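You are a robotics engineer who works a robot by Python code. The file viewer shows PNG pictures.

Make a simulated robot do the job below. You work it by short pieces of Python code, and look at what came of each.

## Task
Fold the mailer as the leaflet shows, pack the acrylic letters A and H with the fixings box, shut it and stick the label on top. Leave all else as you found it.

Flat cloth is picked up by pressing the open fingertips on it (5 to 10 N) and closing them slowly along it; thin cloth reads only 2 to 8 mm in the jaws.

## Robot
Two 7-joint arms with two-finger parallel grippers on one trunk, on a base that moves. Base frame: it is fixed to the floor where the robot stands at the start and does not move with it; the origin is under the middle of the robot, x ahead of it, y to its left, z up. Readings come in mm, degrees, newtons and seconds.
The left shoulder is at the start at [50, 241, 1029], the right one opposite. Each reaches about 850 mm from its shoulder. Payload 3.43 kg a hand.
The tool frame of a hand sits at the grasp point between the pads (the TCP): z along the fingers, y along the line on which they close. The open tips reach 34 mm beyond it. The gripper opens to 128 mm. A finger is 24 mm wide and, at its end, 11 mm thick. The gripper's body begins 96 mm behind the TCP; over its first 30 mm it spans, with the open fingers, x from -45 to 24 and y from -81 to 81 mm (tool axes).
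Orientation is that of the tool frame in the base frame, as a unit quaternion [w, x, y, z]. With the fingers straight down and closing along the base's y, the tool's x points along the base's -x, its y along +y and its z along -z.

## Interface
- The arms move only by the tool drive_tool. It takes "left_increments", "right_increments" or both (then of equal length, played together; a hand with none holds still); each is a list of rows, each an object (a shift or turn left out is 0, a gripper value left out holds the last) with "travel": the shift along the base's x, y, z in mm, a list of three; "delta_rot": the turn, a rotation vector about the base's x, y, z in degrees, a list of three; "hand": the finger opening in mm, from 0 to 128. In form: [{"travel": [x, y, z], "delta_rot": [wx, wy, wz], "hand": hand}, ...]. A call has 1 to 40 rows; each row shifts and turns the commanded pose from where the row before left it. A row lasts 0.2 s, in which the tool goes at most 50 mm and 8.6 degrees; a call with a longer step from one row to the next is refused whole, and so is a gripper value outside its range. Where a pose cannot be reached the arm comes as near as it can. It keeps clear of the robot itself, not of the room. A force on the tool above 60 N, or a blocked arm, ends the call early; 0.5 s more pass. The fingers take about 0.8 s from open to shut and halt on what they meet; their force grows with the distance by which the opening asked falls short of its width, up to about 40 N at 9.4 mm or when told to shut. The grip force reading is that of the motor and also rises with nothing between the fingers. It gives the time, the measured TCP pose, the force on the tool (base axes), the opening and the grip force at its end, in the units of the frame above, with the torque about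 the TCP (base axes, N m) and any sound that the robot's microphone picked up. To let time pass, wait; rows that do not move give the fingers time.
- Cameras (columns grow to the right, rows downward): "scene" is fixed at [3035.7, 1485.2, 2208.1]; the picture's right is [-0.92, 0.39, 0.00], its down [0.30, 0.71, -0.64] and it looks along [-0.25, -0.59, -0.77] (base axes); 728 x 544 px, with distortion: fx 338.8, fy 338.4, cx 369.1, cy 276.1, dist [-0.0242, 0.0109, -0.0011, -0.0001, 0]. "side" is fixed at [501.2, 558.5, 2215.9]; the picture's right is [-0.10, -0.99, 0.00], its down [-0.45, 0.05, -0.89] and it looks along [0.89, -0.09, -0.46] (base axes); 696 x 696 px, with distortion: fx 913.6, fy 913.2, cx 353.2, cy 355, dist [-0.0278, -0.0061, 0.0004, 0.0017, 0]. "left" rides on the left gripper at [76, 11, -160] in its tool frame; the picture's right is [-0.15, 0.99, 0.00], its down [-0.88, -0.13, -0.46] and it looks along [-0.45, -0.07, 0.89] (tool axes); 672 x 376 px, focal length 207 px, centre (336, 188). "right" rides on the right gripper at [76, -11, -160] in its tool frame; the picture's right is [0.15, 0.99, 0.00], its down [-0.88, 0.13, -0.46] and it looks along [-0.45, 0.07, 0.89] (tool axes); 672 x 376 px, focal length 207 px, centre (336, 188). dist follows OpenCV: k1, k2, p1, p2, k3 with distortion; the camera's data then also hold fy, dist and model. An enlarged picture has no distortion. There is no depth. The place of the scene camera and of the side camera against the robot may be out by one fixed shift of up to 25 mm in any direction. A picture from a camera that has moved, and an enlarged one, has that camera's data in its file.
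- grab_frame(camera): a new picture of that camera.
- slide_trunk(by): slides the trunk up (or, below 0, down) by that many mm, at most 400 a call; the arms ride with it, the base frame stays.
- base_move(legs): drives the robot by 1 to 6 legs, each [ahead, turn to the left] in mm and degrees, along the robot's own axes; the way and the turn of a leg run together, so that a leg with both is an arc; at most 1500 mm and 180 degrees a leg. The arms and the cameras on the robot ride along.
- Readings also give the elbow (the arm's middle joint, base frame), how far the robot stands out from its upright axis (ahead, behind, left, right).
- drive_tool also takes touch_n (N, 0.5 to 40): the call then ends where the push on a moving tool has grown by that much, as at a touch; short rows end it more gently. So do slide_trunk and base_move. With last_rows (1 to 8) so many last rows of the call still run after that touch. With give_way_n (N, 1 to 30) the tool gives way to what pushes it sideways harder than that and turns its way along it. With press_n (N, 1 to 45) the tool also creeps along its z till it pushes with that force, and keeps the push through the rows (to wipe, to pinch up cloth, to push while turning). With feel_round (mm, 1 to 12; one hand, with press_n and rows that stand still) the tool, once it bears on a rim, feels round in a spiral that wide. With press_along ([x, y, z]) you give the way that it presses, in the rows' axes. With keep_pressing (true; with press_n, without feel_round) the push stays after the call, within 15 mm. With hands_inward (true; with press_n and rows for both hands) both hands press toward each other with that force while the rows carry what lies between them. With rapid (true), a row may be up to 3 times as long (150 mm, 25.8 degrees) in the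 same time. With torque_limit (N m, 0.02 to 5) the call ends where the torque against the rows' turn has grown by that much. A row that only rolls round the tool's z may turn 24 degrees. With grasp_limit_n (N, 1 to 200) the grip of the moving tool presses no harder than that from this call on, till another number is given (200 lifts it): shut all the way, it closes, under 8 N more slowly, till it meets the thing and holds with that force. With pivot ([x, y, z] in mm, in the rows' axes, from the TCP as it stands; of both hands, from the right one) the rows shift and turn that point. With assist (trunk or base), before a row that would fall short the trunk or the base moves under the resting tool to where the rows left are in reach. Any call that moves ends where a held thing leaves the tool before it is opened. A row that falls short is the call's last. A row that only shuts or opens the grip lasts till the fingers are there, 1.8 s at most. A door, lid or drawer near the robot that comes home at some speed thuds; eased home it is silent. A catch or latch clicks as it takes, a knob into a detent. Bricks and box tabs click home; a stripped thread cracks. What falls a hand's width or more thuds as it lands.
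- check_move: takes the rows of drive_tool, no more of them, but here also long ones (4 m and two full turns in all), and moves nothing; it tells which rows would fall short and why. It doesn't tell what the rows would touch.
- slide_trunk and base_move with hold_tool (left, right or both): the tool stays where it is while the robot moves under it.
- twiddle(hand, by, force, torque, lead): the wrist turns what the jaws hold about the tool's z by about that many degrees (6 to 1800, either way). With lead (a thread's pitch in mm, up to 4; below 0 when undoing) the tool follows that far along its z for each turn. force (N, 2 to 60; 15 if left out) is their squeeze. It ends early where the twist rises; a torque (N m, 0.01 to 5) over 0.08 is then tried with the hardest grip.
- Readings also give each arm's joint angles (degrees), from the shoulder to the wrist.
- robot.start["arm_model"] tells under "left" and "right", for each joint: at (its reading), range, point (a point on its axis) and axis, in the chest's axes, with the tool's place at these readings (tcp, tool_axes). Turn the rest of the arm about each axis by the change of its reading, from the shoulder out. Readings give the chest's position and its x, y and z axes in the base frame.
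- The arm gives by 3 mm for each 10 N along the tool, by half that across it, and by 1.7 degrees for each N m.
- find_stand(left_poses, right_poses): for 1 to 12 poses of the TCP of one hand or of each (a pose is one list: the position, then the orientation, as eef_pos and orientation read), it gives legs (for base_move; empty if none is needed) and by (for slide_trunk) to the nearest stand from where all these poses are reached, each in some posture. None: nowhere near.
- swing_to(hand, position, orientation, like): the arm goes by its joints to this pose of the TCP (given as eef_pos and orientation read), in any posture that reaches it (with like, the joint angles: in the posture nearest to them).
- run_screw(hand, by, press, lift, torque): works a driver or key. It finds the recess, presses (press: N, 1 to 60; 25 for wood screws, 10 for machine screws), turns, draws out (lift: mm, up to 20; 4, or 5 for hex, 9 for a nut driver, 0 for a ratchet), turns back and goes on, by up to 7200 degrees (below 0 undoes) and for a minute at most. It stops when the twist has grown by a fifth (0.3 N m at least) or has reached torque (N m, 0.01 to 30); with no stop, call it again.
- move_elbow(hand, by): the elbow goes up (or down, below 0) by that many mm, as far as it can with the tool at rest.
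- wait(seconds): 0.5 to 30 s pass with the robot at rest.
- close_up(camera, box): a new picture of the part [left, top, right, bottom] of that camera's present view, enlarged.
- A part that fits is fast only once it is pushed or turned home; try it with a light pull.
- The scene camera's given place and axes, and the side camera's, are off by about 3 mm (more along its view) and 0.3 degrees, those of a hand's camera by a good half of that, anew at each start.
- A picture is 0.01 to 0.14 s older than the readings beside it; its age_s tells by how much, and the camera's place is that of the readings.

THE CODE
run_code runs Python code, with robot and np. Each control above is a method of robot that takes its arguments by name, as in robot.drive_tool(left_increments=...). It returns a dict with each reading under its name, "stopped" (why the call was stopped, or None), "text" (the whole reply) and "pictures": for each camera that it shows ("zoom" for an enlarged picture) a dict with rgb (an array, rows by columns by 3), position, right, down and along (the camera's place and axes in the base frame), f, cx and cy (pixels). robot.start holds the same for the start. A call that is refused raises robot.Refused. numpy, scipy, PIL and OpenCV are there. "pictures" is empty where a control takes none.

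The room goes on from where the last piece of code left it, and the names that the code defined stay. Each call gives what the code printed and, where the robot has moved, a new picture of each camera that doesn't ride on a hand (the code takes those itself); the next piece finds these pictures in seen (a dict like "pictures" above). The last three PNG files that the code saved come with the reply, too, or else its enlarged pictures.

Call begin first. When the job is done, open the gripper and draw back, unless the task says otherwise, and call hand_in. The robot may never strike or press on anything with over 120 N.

Request:
begin()

```text
The code runs in /workdir/runs/start0.
t: 0.0
left_eef_pos: [461.7, 243.9, 1023.7]
left_orientation: [0.0, -0.002, 1.0, 0.0]
left_contact_force: [-0.5, -0.8, -0.7]
left_torque: [0.03, 0.0, 0.04]
left_gripper_width: 128.3
left_finger_force: 0.1
left_joint angles: [113.2, 42.4, -81.0, 86.1, 107.0, -115.2, 49.0]
left_elbow: [274.8, 434.7, 1126.9]
right_eef_pos: [467.2, -200.8, 1027.1]
right_orientation: [0.001, 0.001, 1.0, 0.0]
right_contact_force: [-0.2, -0.2, -0.8]
right_torque: [0.02, 0.02, 0.02]
right_gripper_width: 127.9
right_finger_force: 0.1
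right_joint angles: [111.9, 35.9, -78.6, 84.2, -73.3, 115.2, -126.1]
right_elbow: [293.1, -407.4, 1127.5]
trunk travel left (down, up): [-200.0, 201.0]
robot x, y, heading: [-1.5, 1.6, -0.2]
stands out: [514.0, 280.0, 502.0, 475.0]
chest position: [0.2, 0.6, 1027.6]
chest axes: [[1.0, 0.0, 0.0], [0.0, 1.0, 0.0], [0.0, 0.0, 1.0]]
at 0 s; pictures: scene, side
```

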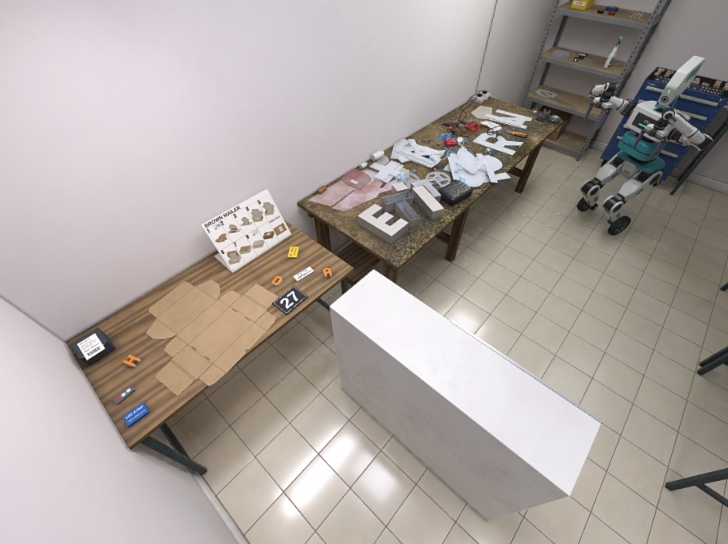

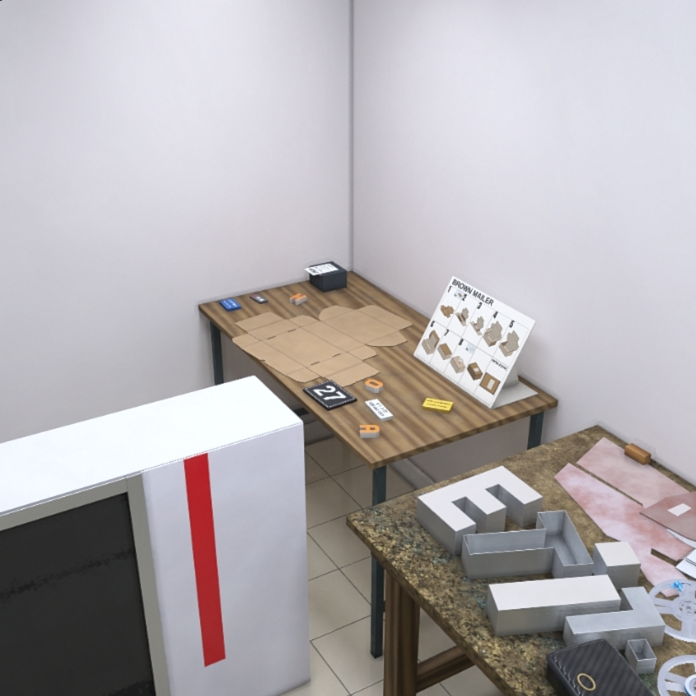

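```python
from PIL import Image
import cv2, json, os
def save(p, name, scale=1):
    im=Image.fromarray(np.asarray(p['rgb']).astype(np.uint8))
    if scale!=1: im=im.resize((int(im.width*scale),int(im.height*scale)),Image.LANCZOS)
    im.save(name)
print(robot.start.keys())
for k,v in robot.start.items():
    if k!='pictures' and k!='text': print(k,v)
for c,p in robot.start['pictures'].items():
    print(c,{k:v for k,v in p.items() if k!='rgb'})
r=robot.close_up(camera='side',box=[405,270,545,410]); save(r['pictures']['zoom'],'a.png'); print(r['text'])
r=robot.close_up(camera='scene',box=[190,180,310,280]); save(r['pictures']['zoom'],'b.png')
r=robot.close_up(camera='scene',box=[60,210,360,460]); save(r['pictures']['zoom'],'c.png')
```

```text
dict_keys(['stopped', 'text', 't', 'left_eef_pos', 'left_orientation', 'left_contact_force', 'left_torque', 'left_gripper_width', 'left_finger_force', 'left_joint angles', 'left_elbow', 'right_eef_pos', 'right_orientation', 'right_contact_force', 'right_torque', 'right_gripper_width', 'right_finger_force', 'right_joint angles', 'right_elbow', 'trunk travel left (down, up)', 'robot x, y, heading', 'stands out', 'chest position', 'chest axes', 'pictures', 'arm_model'])
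stopped None
t 0.0
left_eef_pos [461.7, 243.9, 1023.7]
left_orientation [0.0, -0.002, 1.0, 0.0]
left_contact_force [-0.5, -0.8, -0.7]
left_torque [0.03, 0.0, 0.04]
left_gripper_width 128.3
left_finger_force 0.1
left_joint angles [113.2, 42.4, -81.0, 86.1, 107.0, -115.2, 49.0]
left_elbow [274.8, 434.7, 1126.9]
right_eef_pos [467.2, -200.8, 1027.1]
right_orientation [0.001, 0.001, 1.0, 0.0]
right_contact_force [-0.2, -0.2, -0.8]
right_torque [0.02, 0.02, 0.02]
right_gripper_width 127.9
right_finger_force 0.1
right_joint angles [111.9, 35.9, -78.6, 84.2, -73.3, 115.2, -126.1]
right_elbow [293.1, -407.4, 1127.5]
trunk travel left (down, up) [-200.0, 201.0]
robot x, y, heading [-1.5, 1.6, -0.2]
stands out [514.0, 280.0, 502.0, 475.0]
chest position [0.2, 0.6, 1027.6]
chest axes [[1.0, 0.0, 0.0], [0.0, 1.0, 0.0], [0.0, 0.0, 1.0]]
arm_model {'left': {'at': [113.23, 42.37, -80.99, 86.06, 107.01, -115.17, 49.01], 'range': [[-66.0, 170.0], [-23.0, 147.0], [-147.0, 147.0], [2.0, 144.0], [-164.0, 164.0], [-115.0, 115.0], [-172.0, 172.0]], 'point': [[50.0, 176.8, 0.0], [50.0, 241.2, 0.0], [113.1, 303.8, 27.1], [271.5, 435.5, 98.5], [341.4, 384.5, 144.6], [462.8, 245.4, 231.4], [462.7, 245.3, 176.4]], 'axis': [[0.0, -1.0, 0.0], [-0.3945, 0.0, 0.9189], [-0.6789, -0.6739, -0.2915], [0.4866, -0.1158, -0.8659], [-0.5951, 0.6817, -0.4256], [-0.7539, -0.6569, 0.0019], [0.0012, 0.0015, 1.0]], 'slides': [False, False, False, False, False, False, False], 'tcp': [462.5, 245.0, -4.6], 'tool_axes': [[-1.0, -0.0014, 0.0012], [-0.0014, 1.0, -0.0015], [-0.0012, -0.0015, -1.0]]}, 'right': {'at': [111.85, 35.89, -78.57, 84.18, -73.34, 115.16, -126.07], 'range': [[-66.0, 170.0], [-23.0, 147.0], [-147.0, 147.0], [2.0, 144.0], [-164.0, 164.0], [-115.0, 115.0], [-172.0, 172.0]], 'point': [[50.0, -176.7, 0.0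], [50.0, -241.1, 0.0], [119.9, -295.7, 28.0], [292.3, -407.0, 101.4], [357.5, -350.1, 147.6], [466.4, -201.1, 234.5], [466.4, -201.1, 179.5]], 'axis': [[0.0, -1.0, 0.0], [0.3722, 0.0, -0.9282], [0.7519, -0.5862, 0.3015], [-0.4727, -0.1606, 0.8665], [0.5334, 0.7305, 0.4264], [-0.8075, 0.5899, -0.0004], [0.0011, 0.0008, -1.0]], 'slides': [False, False, False, False, False, False, False], 'tcp': [466.6, -200.9, -1.5], 'tool_axes': [[-1.0, 0.0013, -0.0011], [0.0013, 1.0, 0.0008], [0.0011, 0.0008, -1.0]]}}
scene {'position': array([3035.7, 1485.2, 2208.1]), 'right': array([-0.9221,  0.3868,  0.    ]), 'down': array([ 0.2968,  0.7076, -0.6412]), 'along': array([-0.2481, -0.5913, -0.7674]), 'f': 338.8, 'cx': 369.1, 'cy': 276.1, 'fy': 338.4, 'dist': array([-0.0242,  0.0109, -0.0011, -0.0001,  0.    ]), 'model': 'radial', 'age_s': 0.053}
right {'position': array([ 390.2, -212.6, 1187.3]), 'right': array([-1.452e-01,  9.894e-01,  8.000e-04]), 'down': array([0.8801, 0.1288, 0.4571]), 'along': array([ 0.4522,  0.067 , -0.8895]), 'f': 207.3, 'cx': 336.0, 'cy': 188.0, 'age_s': 0.033}
left {'position': array([ 387.2,  255.9, 1183.4]), 'right': array([ 0.145 ,  0.9894, -0.0025]), 'down': array([ 0.8817, -0.1281,  0.4542]), 'along': array([ 0.449 , -0.0681, -0.8909]), 'f': 207.3, 'cx': 336.0, 'cy': 188.0, 'age_s': 0.054}
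side {'position': array([ 501.2,  558.5, 2215.9]), 'right': array([-0.1024, -0.9947,  0.    ]), 'down': array([-0.454 ,  0.0468, -0.8898]), 'along': array([ 0.8851, -0.0911, -0.4564]), 'f': 913.6, 'cx': 353.2, 'cy': 355.0, 'fy': 913.2, 'dist': array([-0.0278, -0.0061,  0.0004,  0.0017,  0.    ]), 'model': 'radial', 'age_s': 0.036}
4.96 times; it has an f, cx and cy of its own
at 0 s; pictures: a.png, b.png, c.png
```

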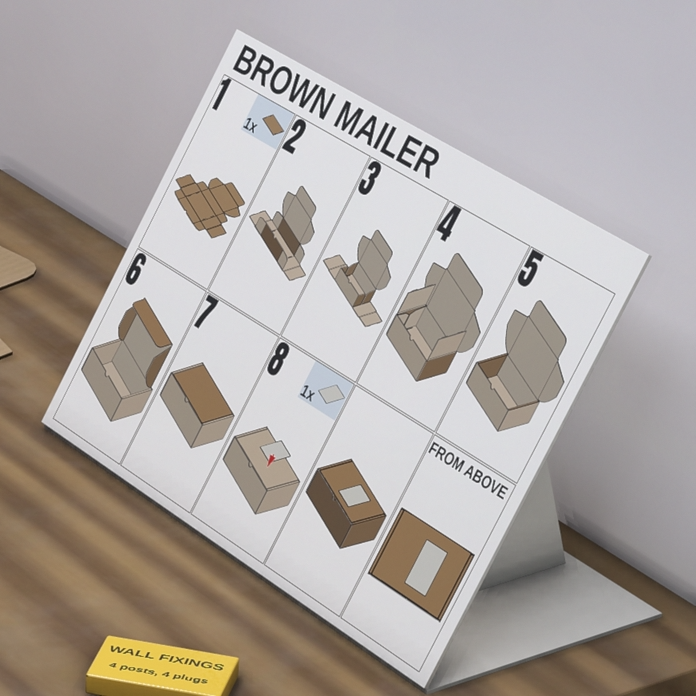

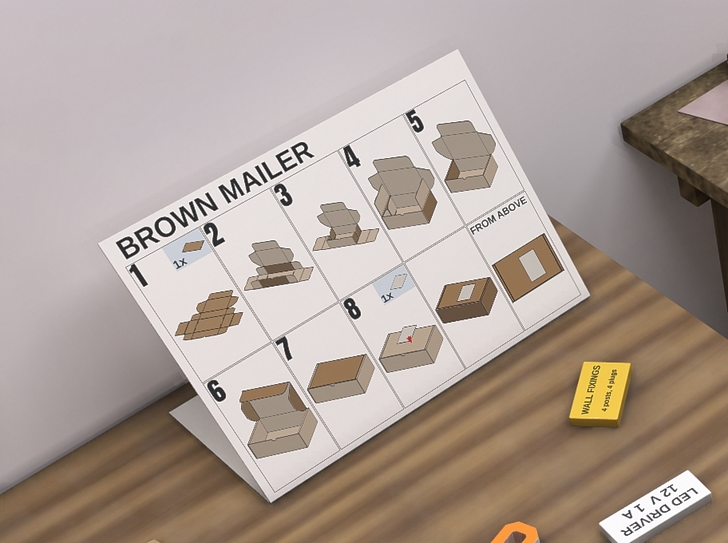

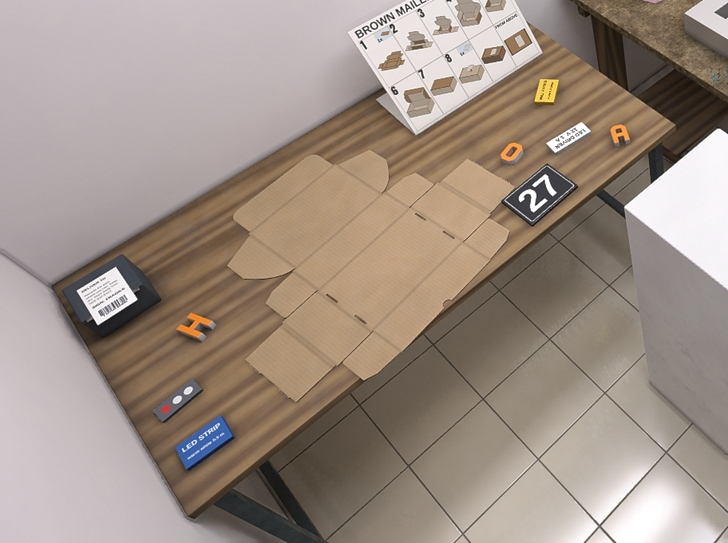

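```python
from scipy.spatial.transform import Rotation as Rot
def ray(p,u,v):
    f=p['f']; fy=p.get('fy',f)
    if 'dist' in p and p['dist'] is not None:
        K=np.array([[f,0,p['cx']],[0,fy,p['cy']],[0,0,1.]])
        xy=cv2.undistortPoints(np.array([[[u,v]]],float),K,np.array(p['dist'],float))[0,0]
    else: xy=((u-p['cx'])/f,(v-p['cy'])/fy)
    d=np.array(p['right'])*xy[0]+np.array(p['down'])*xy[1]+np.array(p['along'])
    return np.array(p['position'],float), d/np.linalg.norm(d)
def onz(p,u,v,z):
    o,d=ray(p,u,v); return o+d*(z-o[2])/d[2]
def proj(p,P):
    P=np.atleast_2d(np.array(P,float))-np.array(p['position'])
    z=P@np.array(p['along']); x=P@np.array(p['right'])/z; y=P@np.array(p['down'])/z
    if 'dist' in p and p['dist'] is not None:
        k1,k2,p1,p2,k3=p['dist']; r2=x*x+y*y; g=1+k1*r2+k2*r2**2+k3*r2**3
        x,y=x*g+2*p1*x*y+p2*(r2+2*x*x), y*g+p1*(r2+2*y*y)+2*p2*x*y
    return np.stack([x*p['f']+p['cx'],y*p.get('fy',p['f'])+p['cy']],1)
def tri(*obs):
    A=np.zeros((3,3)); b=np.zeros(3); rs=[]
    for p,u,v in obs:
        o,d=ray(p,u,v); M=np.eye(3)-np.outer(d,d); A+=M; b+=M@o; rs.append((o,M))
    X=np.linalg.solve(A,b); return X,[round(float(np.linalg.norm(M@(X-o))),1) for o,M in rs]
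def zoom(cam,box): return robot.close_up(camera=cam,box=[int(b) for b in box])['pictures']['zoom']
np.set_printoptions(precision=1,suppress=True)
S0=robot.start['pictures']
z1=zoom('side',[420,275,490,345]); save(z1,'a.png')
z2=zoom('side',[465,295,535,365]); save(z2,'b.png')
z3=zoom('side',[410,320,490,400]); save(z3,'c.png')
for n,a,b in [('near right corner',(354,269),(372,463)),('far left',(130,447),(198,305)),('back left',(67,342),(352,271)),('wht top',(331,306),(250,376)),('wht top2',(374,270),(302,423))]:
    print(n,tri((S0['scene'],*a),(S0['side'],*b)))
```

```text
near right corner (array([2629.7,  290.2,  770.5]), [5.1, 5.1])
far left (array([3770.9,  825.6,  778.5]), [0.7, 0.7])
back left (array([4070.7,  197.5,  772.1]), [2.1, 2.1])
wht top (array([2855. ,  615.8,  951.3]), [2.8, 2.8])
wht top2 (array([2588.9,  481.7,  942. ]), [0.9, 0.9])
at 0 s; pictures: a.png, b.png, c.png
```

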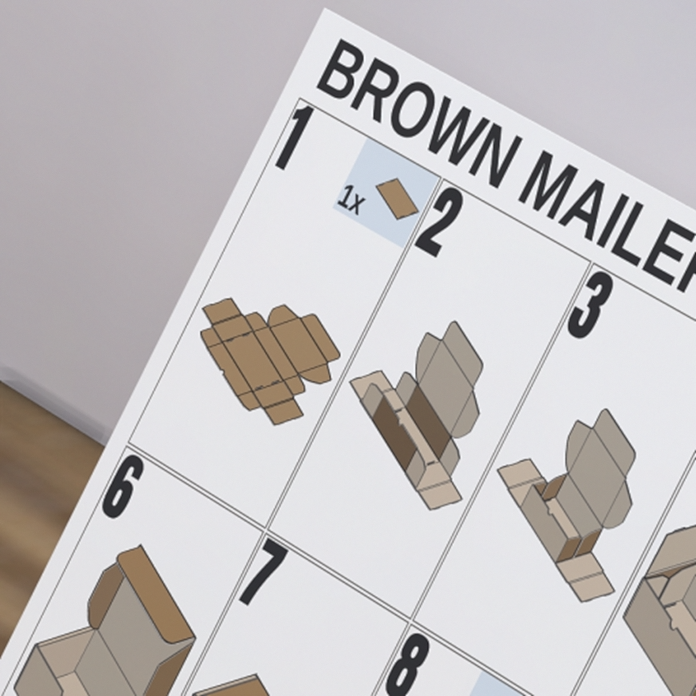

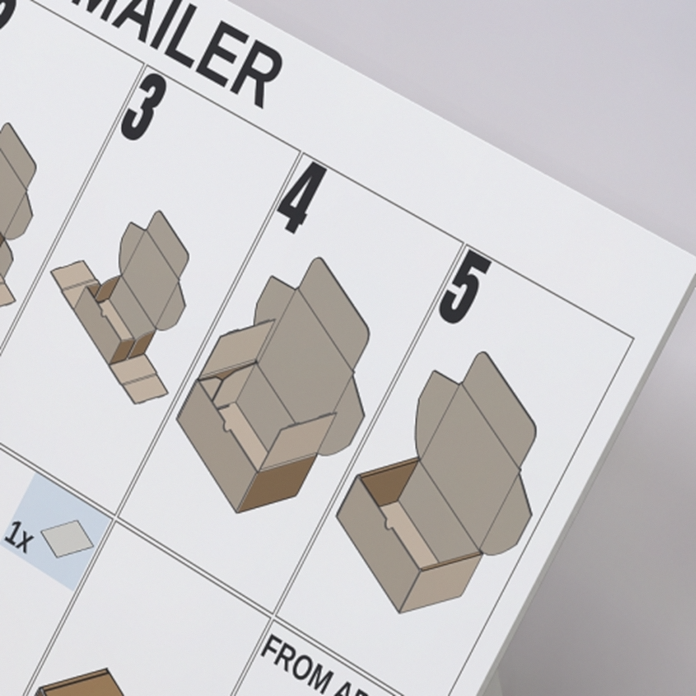

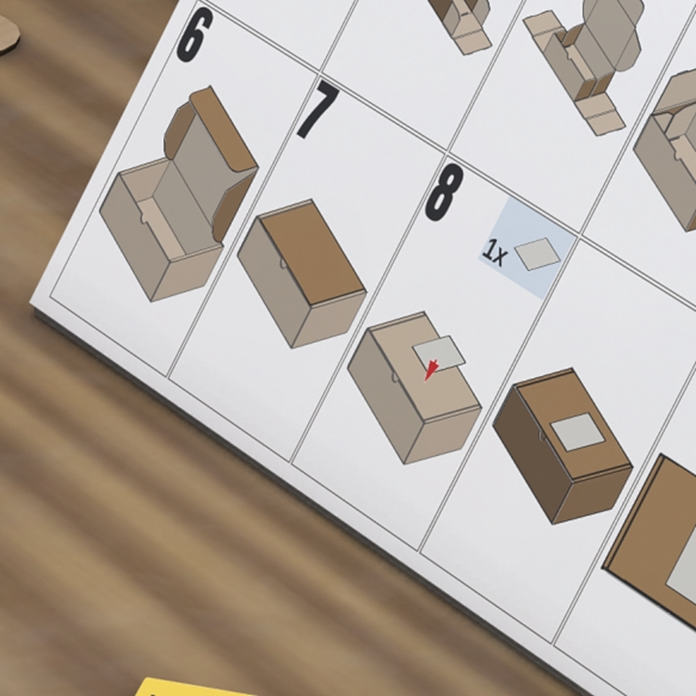

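```python
def ortho(p,x0,x1,y0,y1,z,res,grid=100,name=None):
    # image: x right, y up
    xs=np.arange(x0,x1,res); ys=np.arange(y1,y0,-res)
    X,Y=np.meshgrid(xs,ys); P=np.stack([X.ravel(),Y.ravel(),np.full(X.size,z)],1)
    uv=proj(p,P).astype(np.float32).reshape(X.shape+(2,))
    im=cv2.remap(np.asarray(p['rgb']).astype(np.uint8),uv[...,0],uv[...,1],cv2.INTER_CUBIC)
    im=np.ascontiguousarray(im)
    if grid:
        ov=im.copy()
        for x in np.arange(np.ceil(x0/grid)*grid,x1,grid):
            c=int((x-x0)/res); cv2.line(ov,(c,0),(c,im.shape[0]),(0,255,255),1); cv2.putText(im,str(int(x)),(c+2,12),0,0.38,(255,0,0),1);cv2.putText(ov,str(int(x)),(c+2,12),0,0.38,(255,0,0),1)
        for y in np.arange(np.ceil(y0/grid)*grid,y1,grid):
            c=int((y1-y)/res); cv2.line(ov,(0,c),(im.shape[1],c),(0,255,255),1); cv2.putText(im,str(int(y)),(2,c-2),0,0.38,(255,0,0),1);cv2.putText(ov,str(int(y)),(2,c-2),0,0.38,(255,0,0),1)
        im=cv2.addWeighted(im,0.7,ov,0.3,0)
    if name: Image.fromarray(im).save(name)
    return im
sc=S0['scene']
ortho(sc,-800,4600,-1000,3000,0,5,500,'a.png')
for n,a in [('wt1',(331,306)),('wt2',(374,270)),('wt3',(601,423)),('wt4',(570,495))]: print(n,onz(sc,*a,946))
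for n,a in [('wb1',(341,387)),('wb4',(489,519)),('leg',(668,487)),('leg2',(700,371)),('tleg',(203,470))]: print(n,onz(sc,*a,0))
for n,a in [('t1',(354,269)),('t2',(130,447)),('t3',(67,342)),('o1',(397,267)),('o2',(297,204)),('o3',(565,122))]: print(n,onz(sc,*a,775))
z=zoom('scene',[60,210,360,460])
ortho(z,2500,4200,-500,950,775,1.5,100,'b.png')
save(sc,'c.png',2)
```

```text
wt1 [2854.8  608.8  946. ]
wt2 [2590.2  485.9  946. ]
wt3 [2126.  1471.3  946. ]
wt4 [2390.4 1597.9  946. ]
wb1 [2869.3  603.3    0. ]
wb4 [2386.7 1596.9    0. ]
leg [1369.4 1868.5    0. ]
leg2 [ 533.9 1471.5    0. ]
tleg [3774.9  763.4    0. ]
t1 [2630.4  300.3  775. ]
t2 [3772.3  824.7  775. ]
t3 [4066.9  202.9  775. ]
o1 [2401.4  380.1  775. ]
o2 [2774.7 -388.9  775. ]
o3 [ 241.5 -605.9  775. ]
at 0 s; pictures: a.png, b.png, c.png
```

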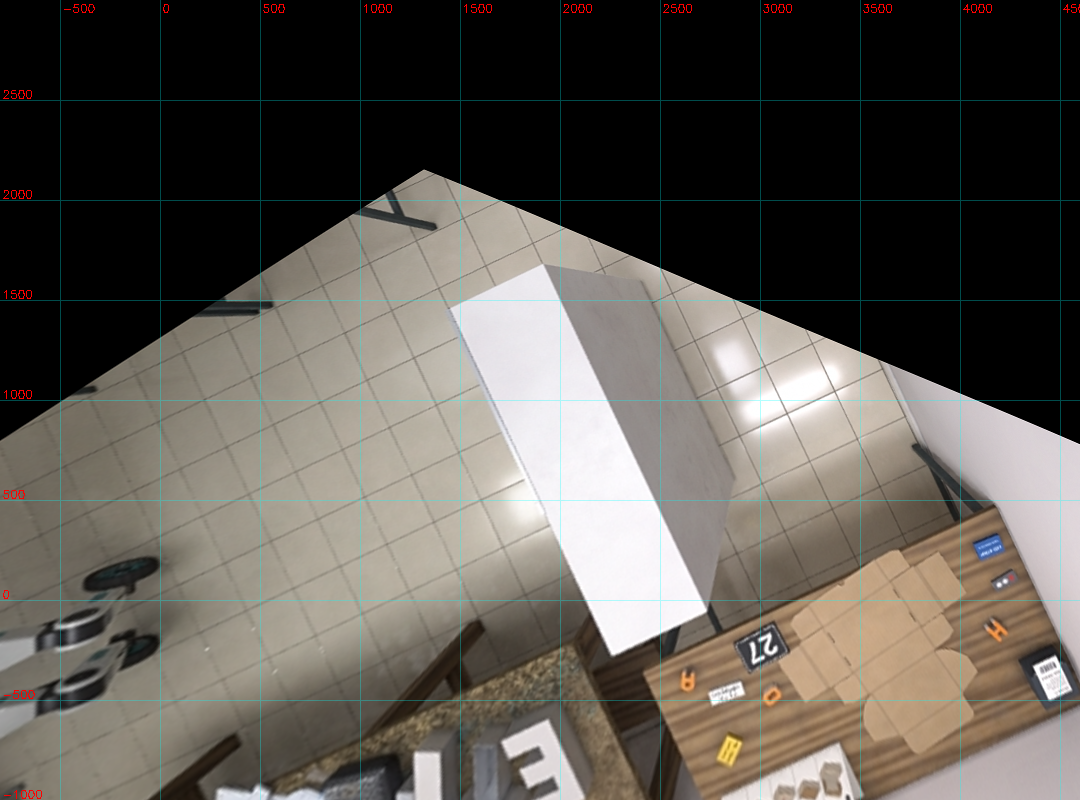

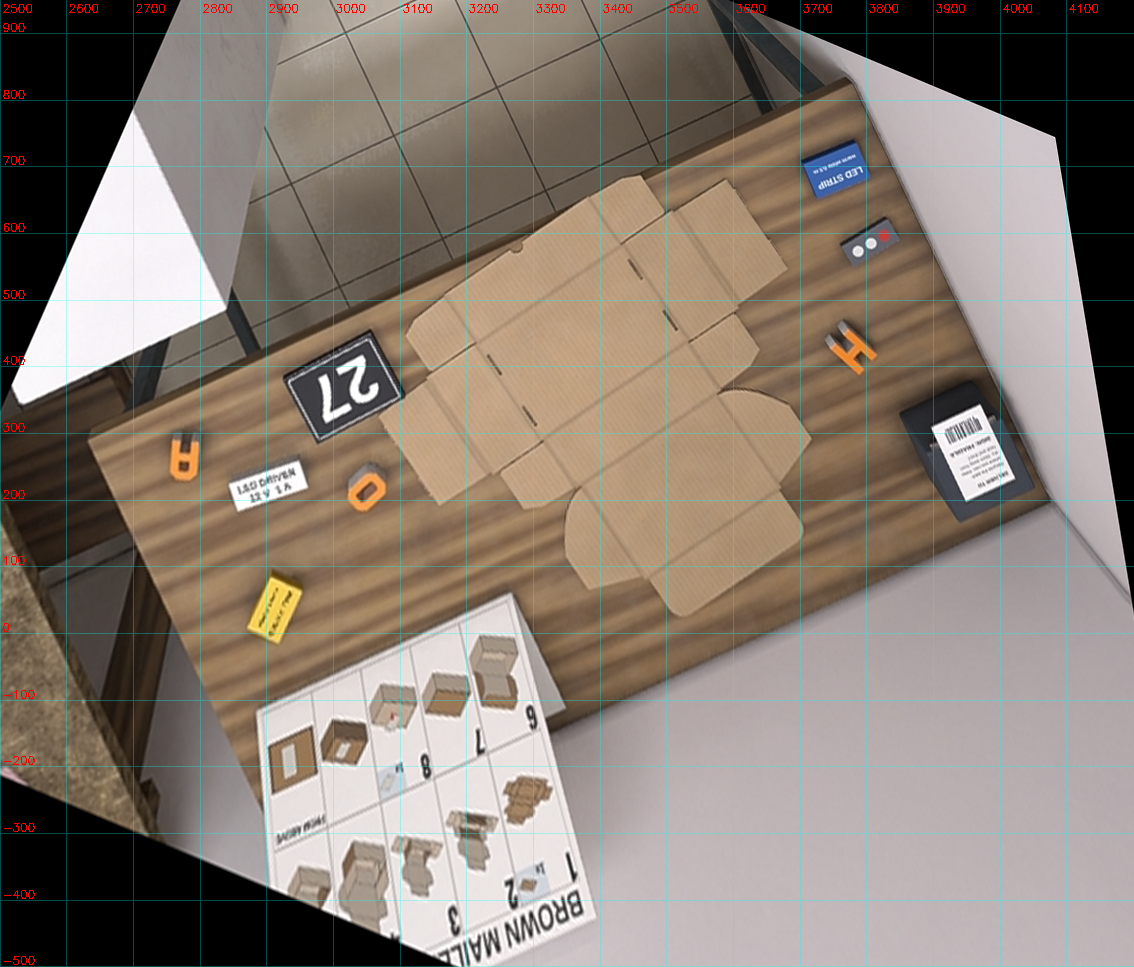

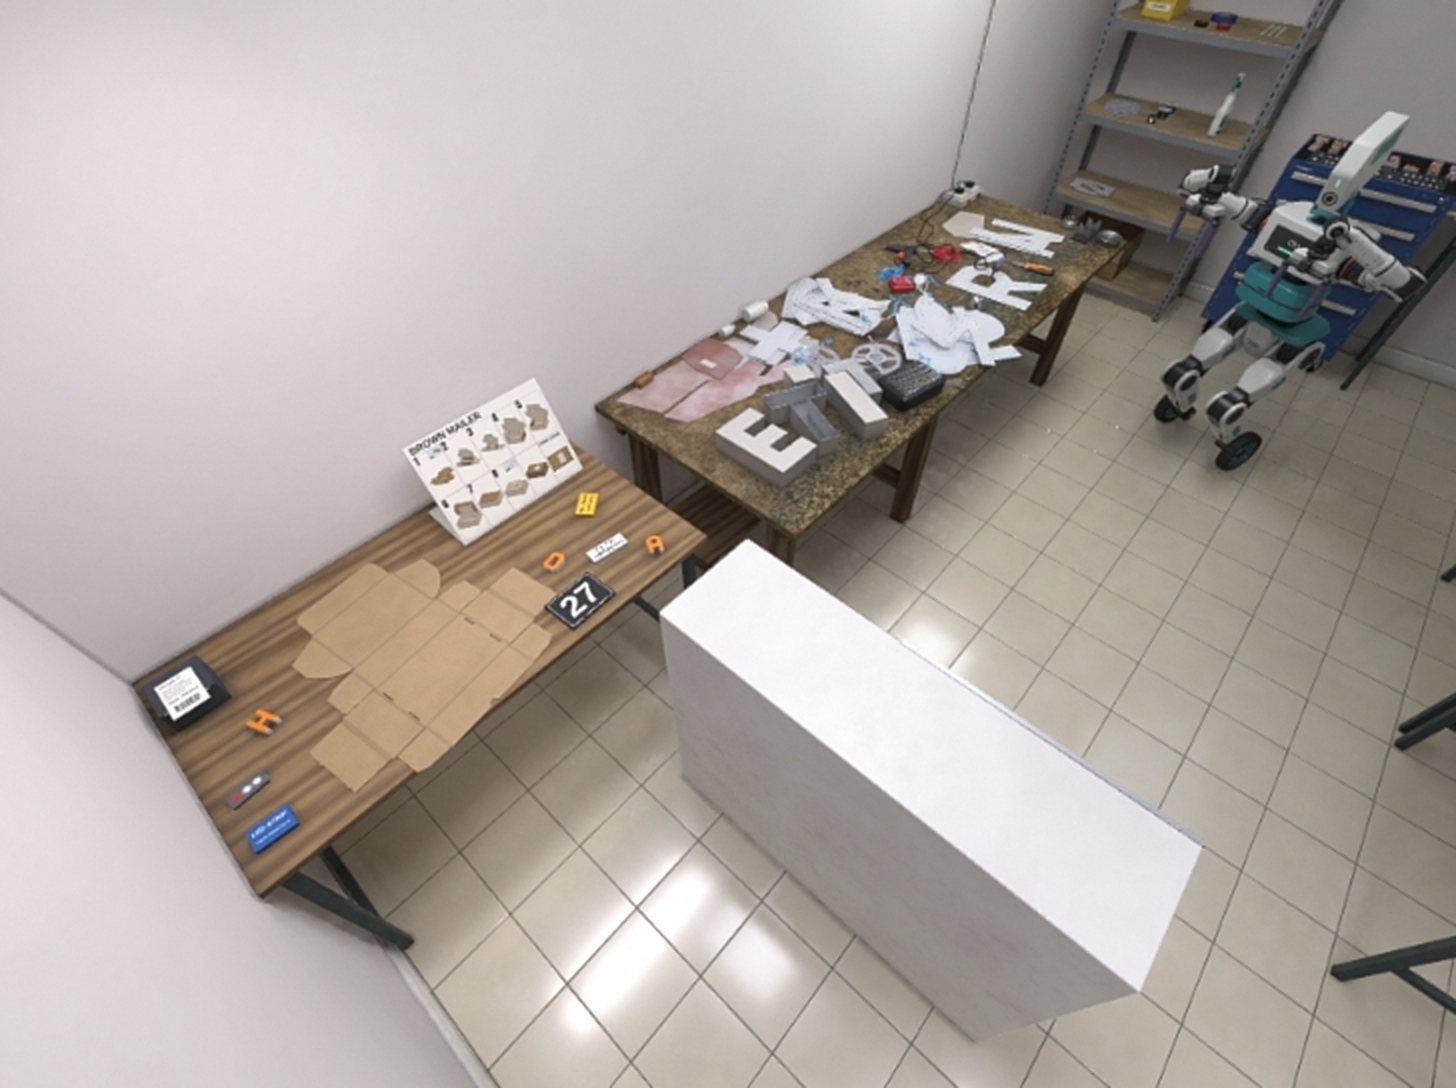

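```python
ST={'r':robot.start}
def upd(r):
    if 'left_eef_pos' in r: ST['r']=r
    return r
def q2R(q): return Rot.from_quat([q[1],q[2],q[3],q[0]]).as_matrix()
def R2q(R):
    q=Rot.from_matrix(R).as_quat(); return [float(q[3]),float(q[0]),float(q[1]),float(q[2])]
def pose(h):
    r=ST['r']; return np.array(r[h+'_eef_pos'],float), q2R(r[h+'_orientation'])
def rows_between(p0,R0,p1,R1,step=40,astep=7,n=None):
    rv=Rot.from_matrix(R1@R0.T).as_rotvec(degrees=True); d=p1-p0
    if n is None: n=max(1,int(np.ceil(max(np.linalg.norm(d)/step,np.linalg.norm(rv)/astep))))
    return [{'travel':[float(x) for x in d/n],'delta_rot':[float(x) for x in rv/n]} for i in range(n)]
p,R=pose('left')
R1=Rot.from_euler('z',25,degrees=True).as_matrix()@Rot.from_euler('y',-45,degrees=True).as_matrix()@R
rows=rows_between(p,R,p+[50,0,200],R1)
print(robot.check_move(left_increments=rows)['text'])
r=upd(robot.drive_tool(left_increments=rows)); print(r['text']); print(r.keys())
g=robot.grab_frame(camera='left'); print(g.keys()); L=g['pictures']['left']; save(L,'a.png',2)
```

```text
every row is in reach
t: 2.1
left_eef_pos: [512.2, 244.6, 1222.7]
left_orientation: [0.373, -0.202, 0.902, 0.083]
left_contact_force: [-0.6, 0.3, 0.5]
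left_torque: [0.0, -0.01, 0.05]
left_gripper_width: 128.3
left_finger_force: 0.0
left_joint angles: [144.0, 32.8, -97.2, 83.7, 88.7, -103.7, 67.4]
left_elbow: [214.1, 392.8, 1245.6]
right_eef_pos: [467.4, -200.9, 1026.8]
right_orientation: [0.0, 0.001, 1.0, 0.0]
right_contact_force: [0.4, 0.0, -0.1]
right_torque: [-0.01, 0.02, 0.0]
right_gripper_width: 127.9
right_finger_force: 0.0
right_joint angles: [111.7, 36.0, -78.6, 84.4, -73.4, 115.0, -126.0]
right_elbow: [292.0, -407.6, 1129.4]
left joints allow a turn about the tool's z of: [230.0, -100.0]
trunk travel left (down, up): [-200.0, 201.0]
robot x, y, heading: [-1.5, 1.6, -0.2]
stands out: [573.0, 280.0, 458.0, 476.0]
chest position: [0.2, 0.5, 1028.7]
chest axes: [[1.0, 0.0, -0.0002], [0.0, 1.0, 0.0001], [0.0002, -0.0001, 1.0]]
dict_keys(['stopped', 'text', 't', 'left_eef_pos', 'left_orientation', 'left_contact_force', 'left_torque', 'left_gripper_width', 'left_finger_force', 'left_joint angles', 'left_elbow', 'right_eef_pos', 'right_orientation', 'right_contact_force', 'right_torque', 'right_gripper_width', 'right_finger_force', 'right_joint angles', 'right_elbow', "left joints allow a turn about the tool's z of", 'trunk travel left (down, up)', 'robot x, y, heading', 'stands out', 'chest position', 'chest axes', 'pictures'])
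dict_keys(['stopped', 'text', 'taken', 'pictures'])
at 2 s; pictures: scene, side, a.png
```

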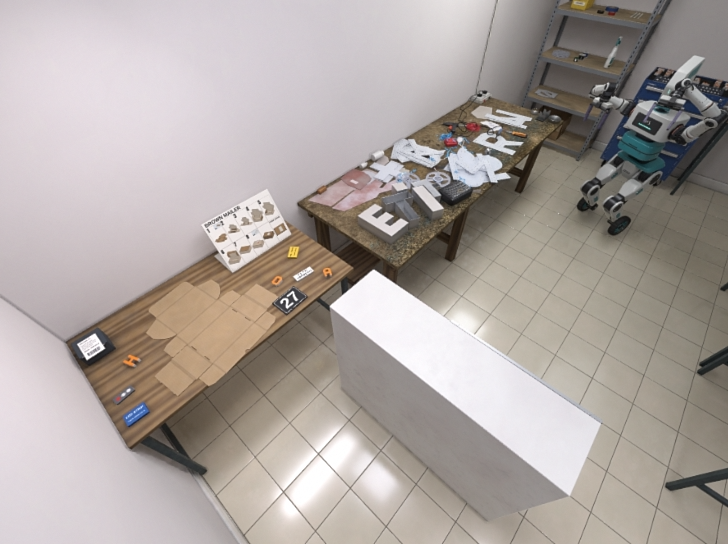

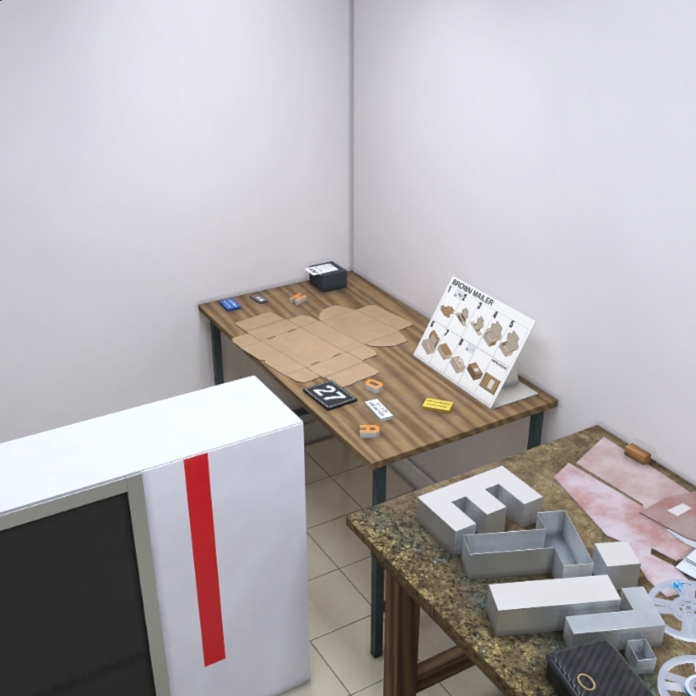

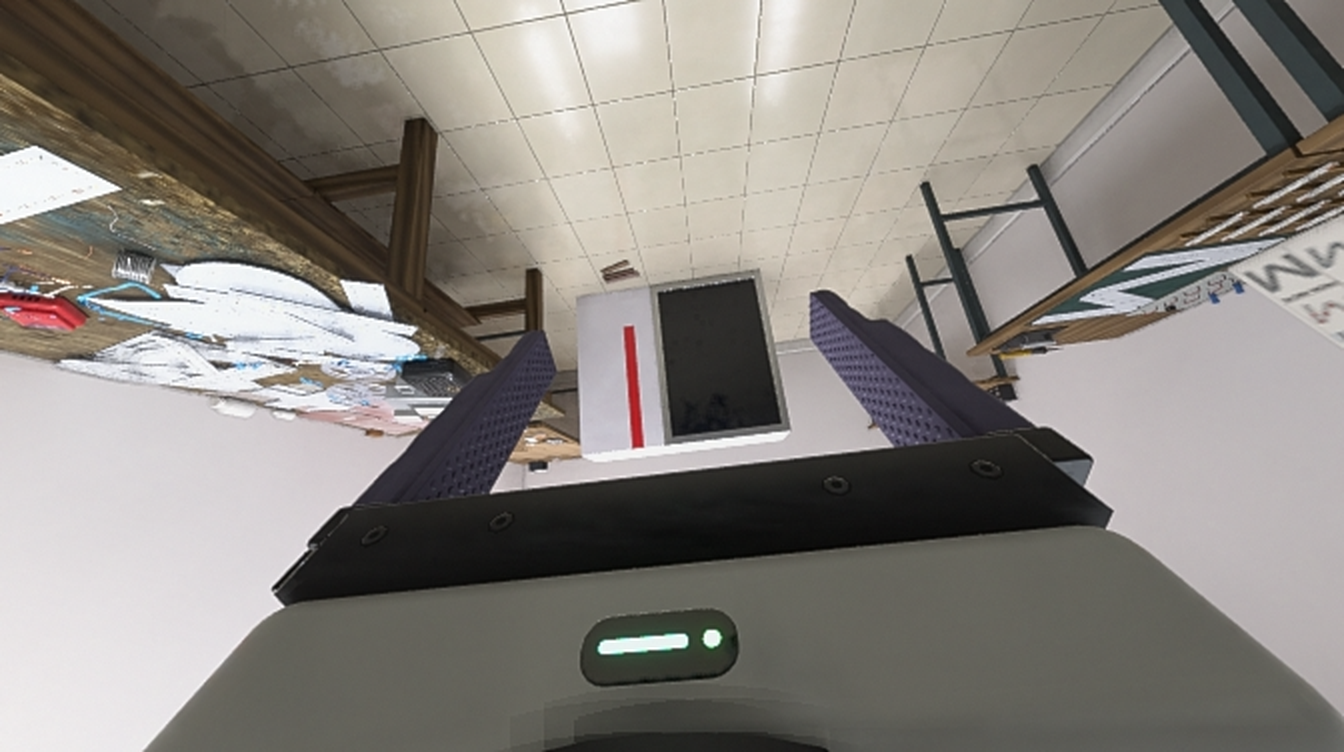

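```python
TH=np.radians(24.85); RW=np.array([[np.cos(TH),-np.sin(TH),0],[np.sin(TH),np.cos(TH),0],[0,0,1]])
def b2w(P): return np.array(P)@RW
def w2b(P): return np.array(P)@RW.T
def cam_in(p,Rm,o=np.zeros(3)):
    q=dict(p); q['position']=(np.array(p['position'])-o)@Rm
    for k in('right','down','along'): q[k]=np.array(p[k])@Rm
    return q
Lw=cam_in(L,RW)
for n,a in [('leg1',(925,183)),('leg2',(1032,166)),('leg3',(910,256)),('offcut',(620,270)),('cab',(760,270)),('cab0',(578,296)),('tleg',(420,120)),('wall',(800,342))]: print(n,onz(Lw,a[0]/2,a[1]/2,0))
print('bench corner',onz(Lw,968/2,352/2,780), onz(Lw,1340/2,125/2,780))
ortho(Lw,0,4200,-1500,2200,0,4,500,'a.png')
z=zoom('left',[380,80,540,230]); Image.fromarray(z['rgb'][::-1,::-1]).save('b.png')
```

```text
leg1 [2013.9 1132.     0. ]
leg2 [2008.7 1587.6    0. ]
leg3 [2632.1 1334.7    0. ]
offcut [2346.5 -334.1    0. ]
cab [2551.4  449.5    0. ]
cab0 [2553.2 -636.     0. ]
tleg [1341.6 -770.     0. ]
wall [3816.6  922.6    0. ]
bench corner [2110.  1128.3  780. ] [1045.5 1138.4  780. ]
at 2 s; pictures: a.png, b.png
```

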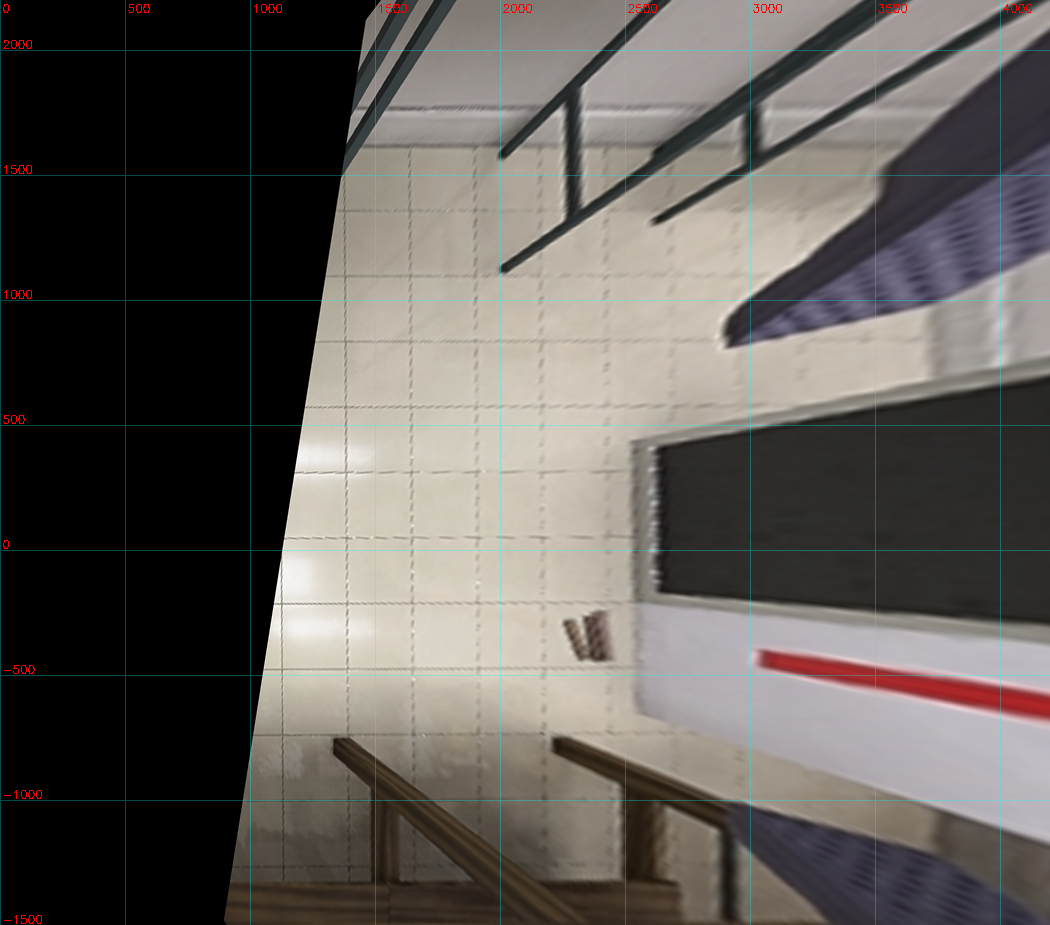

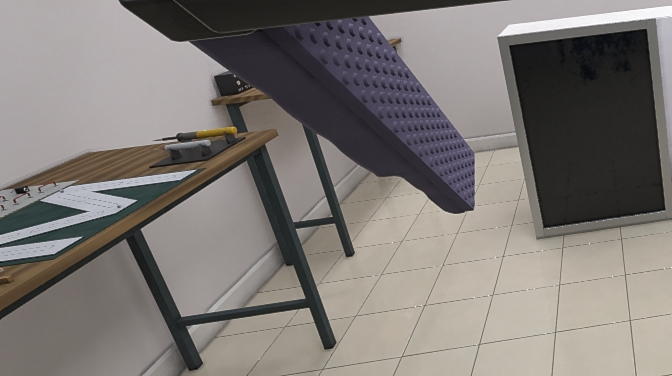

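```python
AM=robot.start['arm_model']
def fk(h,q):
    m=AM[h]; R=np.eye(3); t=np.zeros(3); pts=[]; axs=[]
    for i in range(7):
        a=np.array(m['axis'][i]); a=a/np.linalg.norm(a); p=np.array(m['point'][i])
        pts.append(R@p+t); axs.append(R@a)
        Ri=Rot.from_rotvec(a*np.radians(q[i]-m['at'][i])).as_matrix()
        t=t+R@(p-Ri@p); R=R@Ri
    return R@np.array(m['tcp'])+t, R@np.array(m['tool_axes']).T, np.array(pts), np.array(axs)
def chest():
    r=ST['r']; return np.array(r['chest position']), np.array(r['chest axes']).T
P,Rr,pts,_=fk('left',ST['r']['left_joint angles']); c,Rc=chest(); print(c+Rc@P,R2q(Rc@Rr),pts)
P,Rr,pts,_=fk('left',[0,0,0,0,0,0,0]); print(P,Rr,pts)
P,Rr,pts,_=fk('right',[0,0,0,0,0,0,0]); print(P,Rr,pts)
r=upd(robot.slide_trunk(by=170)); print(r['text'])
z=zoom('scene',[560,30,728,250]); save(z,'a.png')
```

```text
[ 512.3  245.  1222.3] [0.37291296140495445, -0.20173589574572012, 0.9019447634567672, 0.08206214265284122] [[ 50.  176.8   0. ]
 [ 50.  241.2   0. ]
 [ 95.9 291.5  63.2]
 [211.5 392.4 218.1]
 [265.4 331.2 272.4]
 [361.1 174.2 360.8]
 [396.3 190.6 321.9]]
[  50.1  241.  -846. ] [[-1. -0.  0.]
 [-0.  1. -0.]
 [-0. -0. -1.]] [[  50.   176.8    0. ]
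 [  50.   241.2    0. ]
 [  50.   241.2  -92.9]
 [  70.1  241.1 -310. ]
 [  50.1  241.1 -406. ]
 [  50.1  241.1 -610. ]
 [  50.1  241.  -665. ]]
[  50.2 -241.2 -846.1] [[-1. -0.  0.]
 [-0.  1. -0.]
 [-0. -0. -1.]] [[  50.  -176.7    0. ]
 [  50.  -241.1    0. ]
 [  50.  -241.2  -93. ]
 [  70.  -241.2 -310. ]
 [  50.1 -241.3 -406.1]
 [  50.1 -241.2 -610.1]
 [  50.2 -241.2 -665.1]]
t: 4.8
left_eef_pos: [512.2, 244.6, 1391.5]
left_orientation: [0.372, -0.201, 0.903, 0.081]
left_contact_force: [0.5, 1.0, 0.1]
left_torque: [0.0, -0.02, 0.02]
left_gripper_width: 128.3
left_finger_force: 0.1
left_joint angles: [144.3, 32.8, -97.7, 83.8, 89.1, -103.3, 67.4]
left_elbow: [208.5, 392.1, 1418.5]
right_eef_pos: [465.0, -200.8, 1195.9]
right_orientation: [0.0, 0.001, 1.0, 0.0]
right_contact_force: [-0.3, -1.2, 0.2]
right_torque: [0.0, 0.0, 0.03]
right_gripper_width: 127.9
right_finger_force: 0.1
right_joint angles: [111.7, 36.0, -78.6, 84.4, -73.4, 115.0, -126.0]
right_elbow: [291.7, -406.5, 1299.8]
trunk travel left (down, up): [-370.0, 31.0]
robot x, y, heading: [-1.5, 1.6, -0.2]
stands out: [573.0, 280.0, 459.0, 476.0]
chest position: [-0.1, -0.7, 1198.7]
chest axes: [[1.0, 0.0, -0.0002], [0.0, 1.0, 0.0], [0.0002, 0.0, 1.0]]
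at 5 s; pictures: scene, side, a.png
```

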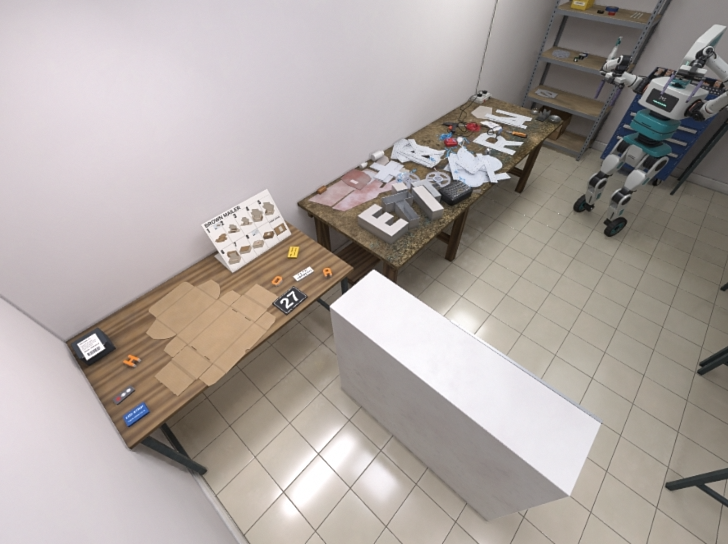

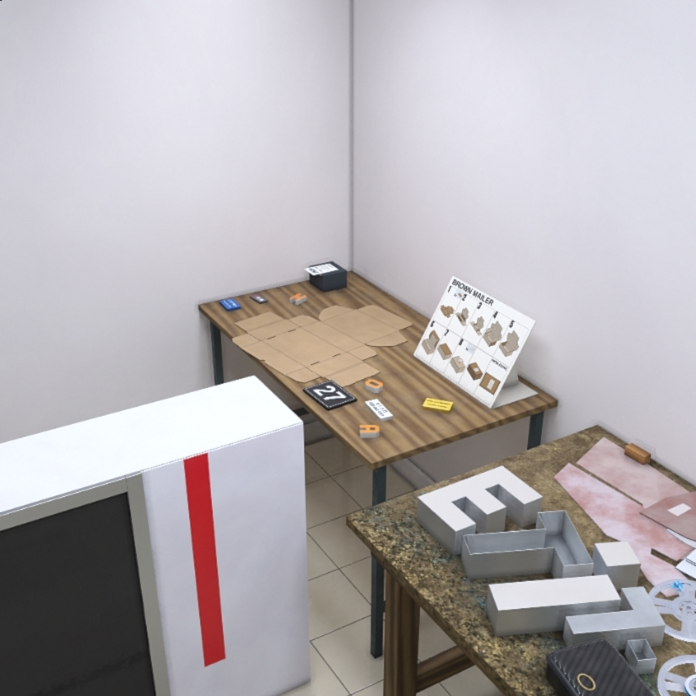

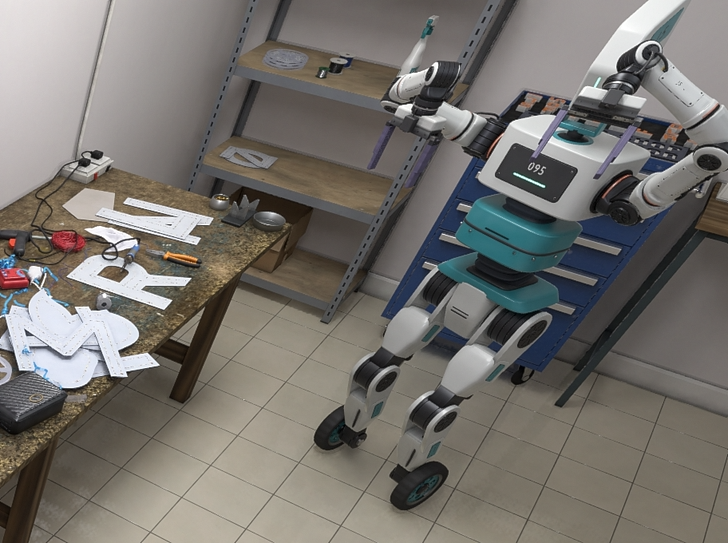

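```python
def brief(r):
    s=f"t={r.get('t')} stopped={r.get('stopped')}\n"
    for h in('left','right'):
        s+=f" {h}: p={r[h+'_eef_pos']} F={r[h+'_contact_force']} w={r[h+'_gripper_width']} ff={r[h+'_finger_force']} el={r[h+'_elbow']} q={r[h+'_joint angles']}\n"
    s+=f" base={r['robot x, y, heading']} out={r['stands out']} trunk={r['trunk travel left (down, up)']}"
    return s
def basew():
    x,y,hd=ST['r']['robot x, y, heading']; w=b2w([x,y,0]); return w[0],w[1],hd-np.degrees(TH)
pl,Rl=pose('left'); pr,Rr=pose('right')
Rd=q2R([0,0,1,0]); Rt=Rot.from_euler('y',-25,degrees=True).as_matrix()@Rd
rl=rows_between(pl,Rl,np.array([480,110,1180.]),Rt,n=10); rr=rows_between(pr,Rr,np.array([480,-110,1180.]),Rt,n=10)
print(robot.check_move(left_increments=rl,right_increments=rr)['text'])
r=upd(robot.drive_tool(left_increments=rl,right_increments=rr)); print(brief(r))
# go to room (1600,330)
tgt=w2b([1600,330,0]); ang=np.degrees(np.arctan2(tgt[1],tgt[0])); d=np.hypot(*tgt[:2]); print(ang,d)
r=upd(robot.base_move(legs=[[0,ang],[d/2,0],[d/2,0],[0,20]])); print(brief(r)); print(basew())
L=robot.grab_frame(camera='left')['pictures']['left']; Rg=robot.grab_frame(camera='right')['pictures']['right']
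Image.fromarray(np.vstack([L['rgb'][::-1,::-1],Rg['rgb'][::-1,::-1]])).resize((1008,1128)).save('a.png')
```

```text
every row is in reach
t=7.3 stopped=None
 left: p=[478.3, 109.5, 1180.9] F=[0.2, -0.1, 0.3] w=128.3 ff=0.1 el=[271.9, 387.2, 1354.3] q=[125.4, 32.0, -95.7, 104.4, 98.6, -87.7, 71.8]
 right: p=[481.7, -109.2, 1181.5] F=[0.6, 0.5, 0.2] w=127.9 ff=0.0 el=[289.7, -387.8, 1327.4] q=[117.5, 31.9, -86.5, 103.7, -86.6, 94.2, -108.1]
 base=[-1.5, 1.6, -0.2] out=[508.0, 280.0, 447.0, 446.0] trunk=[-370.0, 31.0]
36.50384058583435 1633.6768346279505
t=18.7 stopped=None
 left: p=[1474.2, 1414.2, 1182.4] F=[-0.2, 0.5, 0.2] w=128.3 ff=0.1 el=[1126.4, 1391.3, 1354.5] q=[125.3, 32.1, -95.6, 104.6, 98.5, -87.7, 71.9]
 right: p=[1660.3, 1293.6, 1181.5] F=[0.3, 0.4, 0.2] w=127.9 ff=0.0 el=[1787.9, 981.6, 1326.8] q=[117.5, 32.2, -86.3, 104.1, -86.8, 94.0, -107.9]
 base=[1300.8, 949.0, 56.5] out=[508.0, 280.0, 448.0, 447.0] trunk=[-371.0, 30.0]
(np.float64(1579.1720068006475), np.float64(314.4795906528998), np.float64(31.649999999999995))
at 19 s; pictures: scene, side, a.png
```

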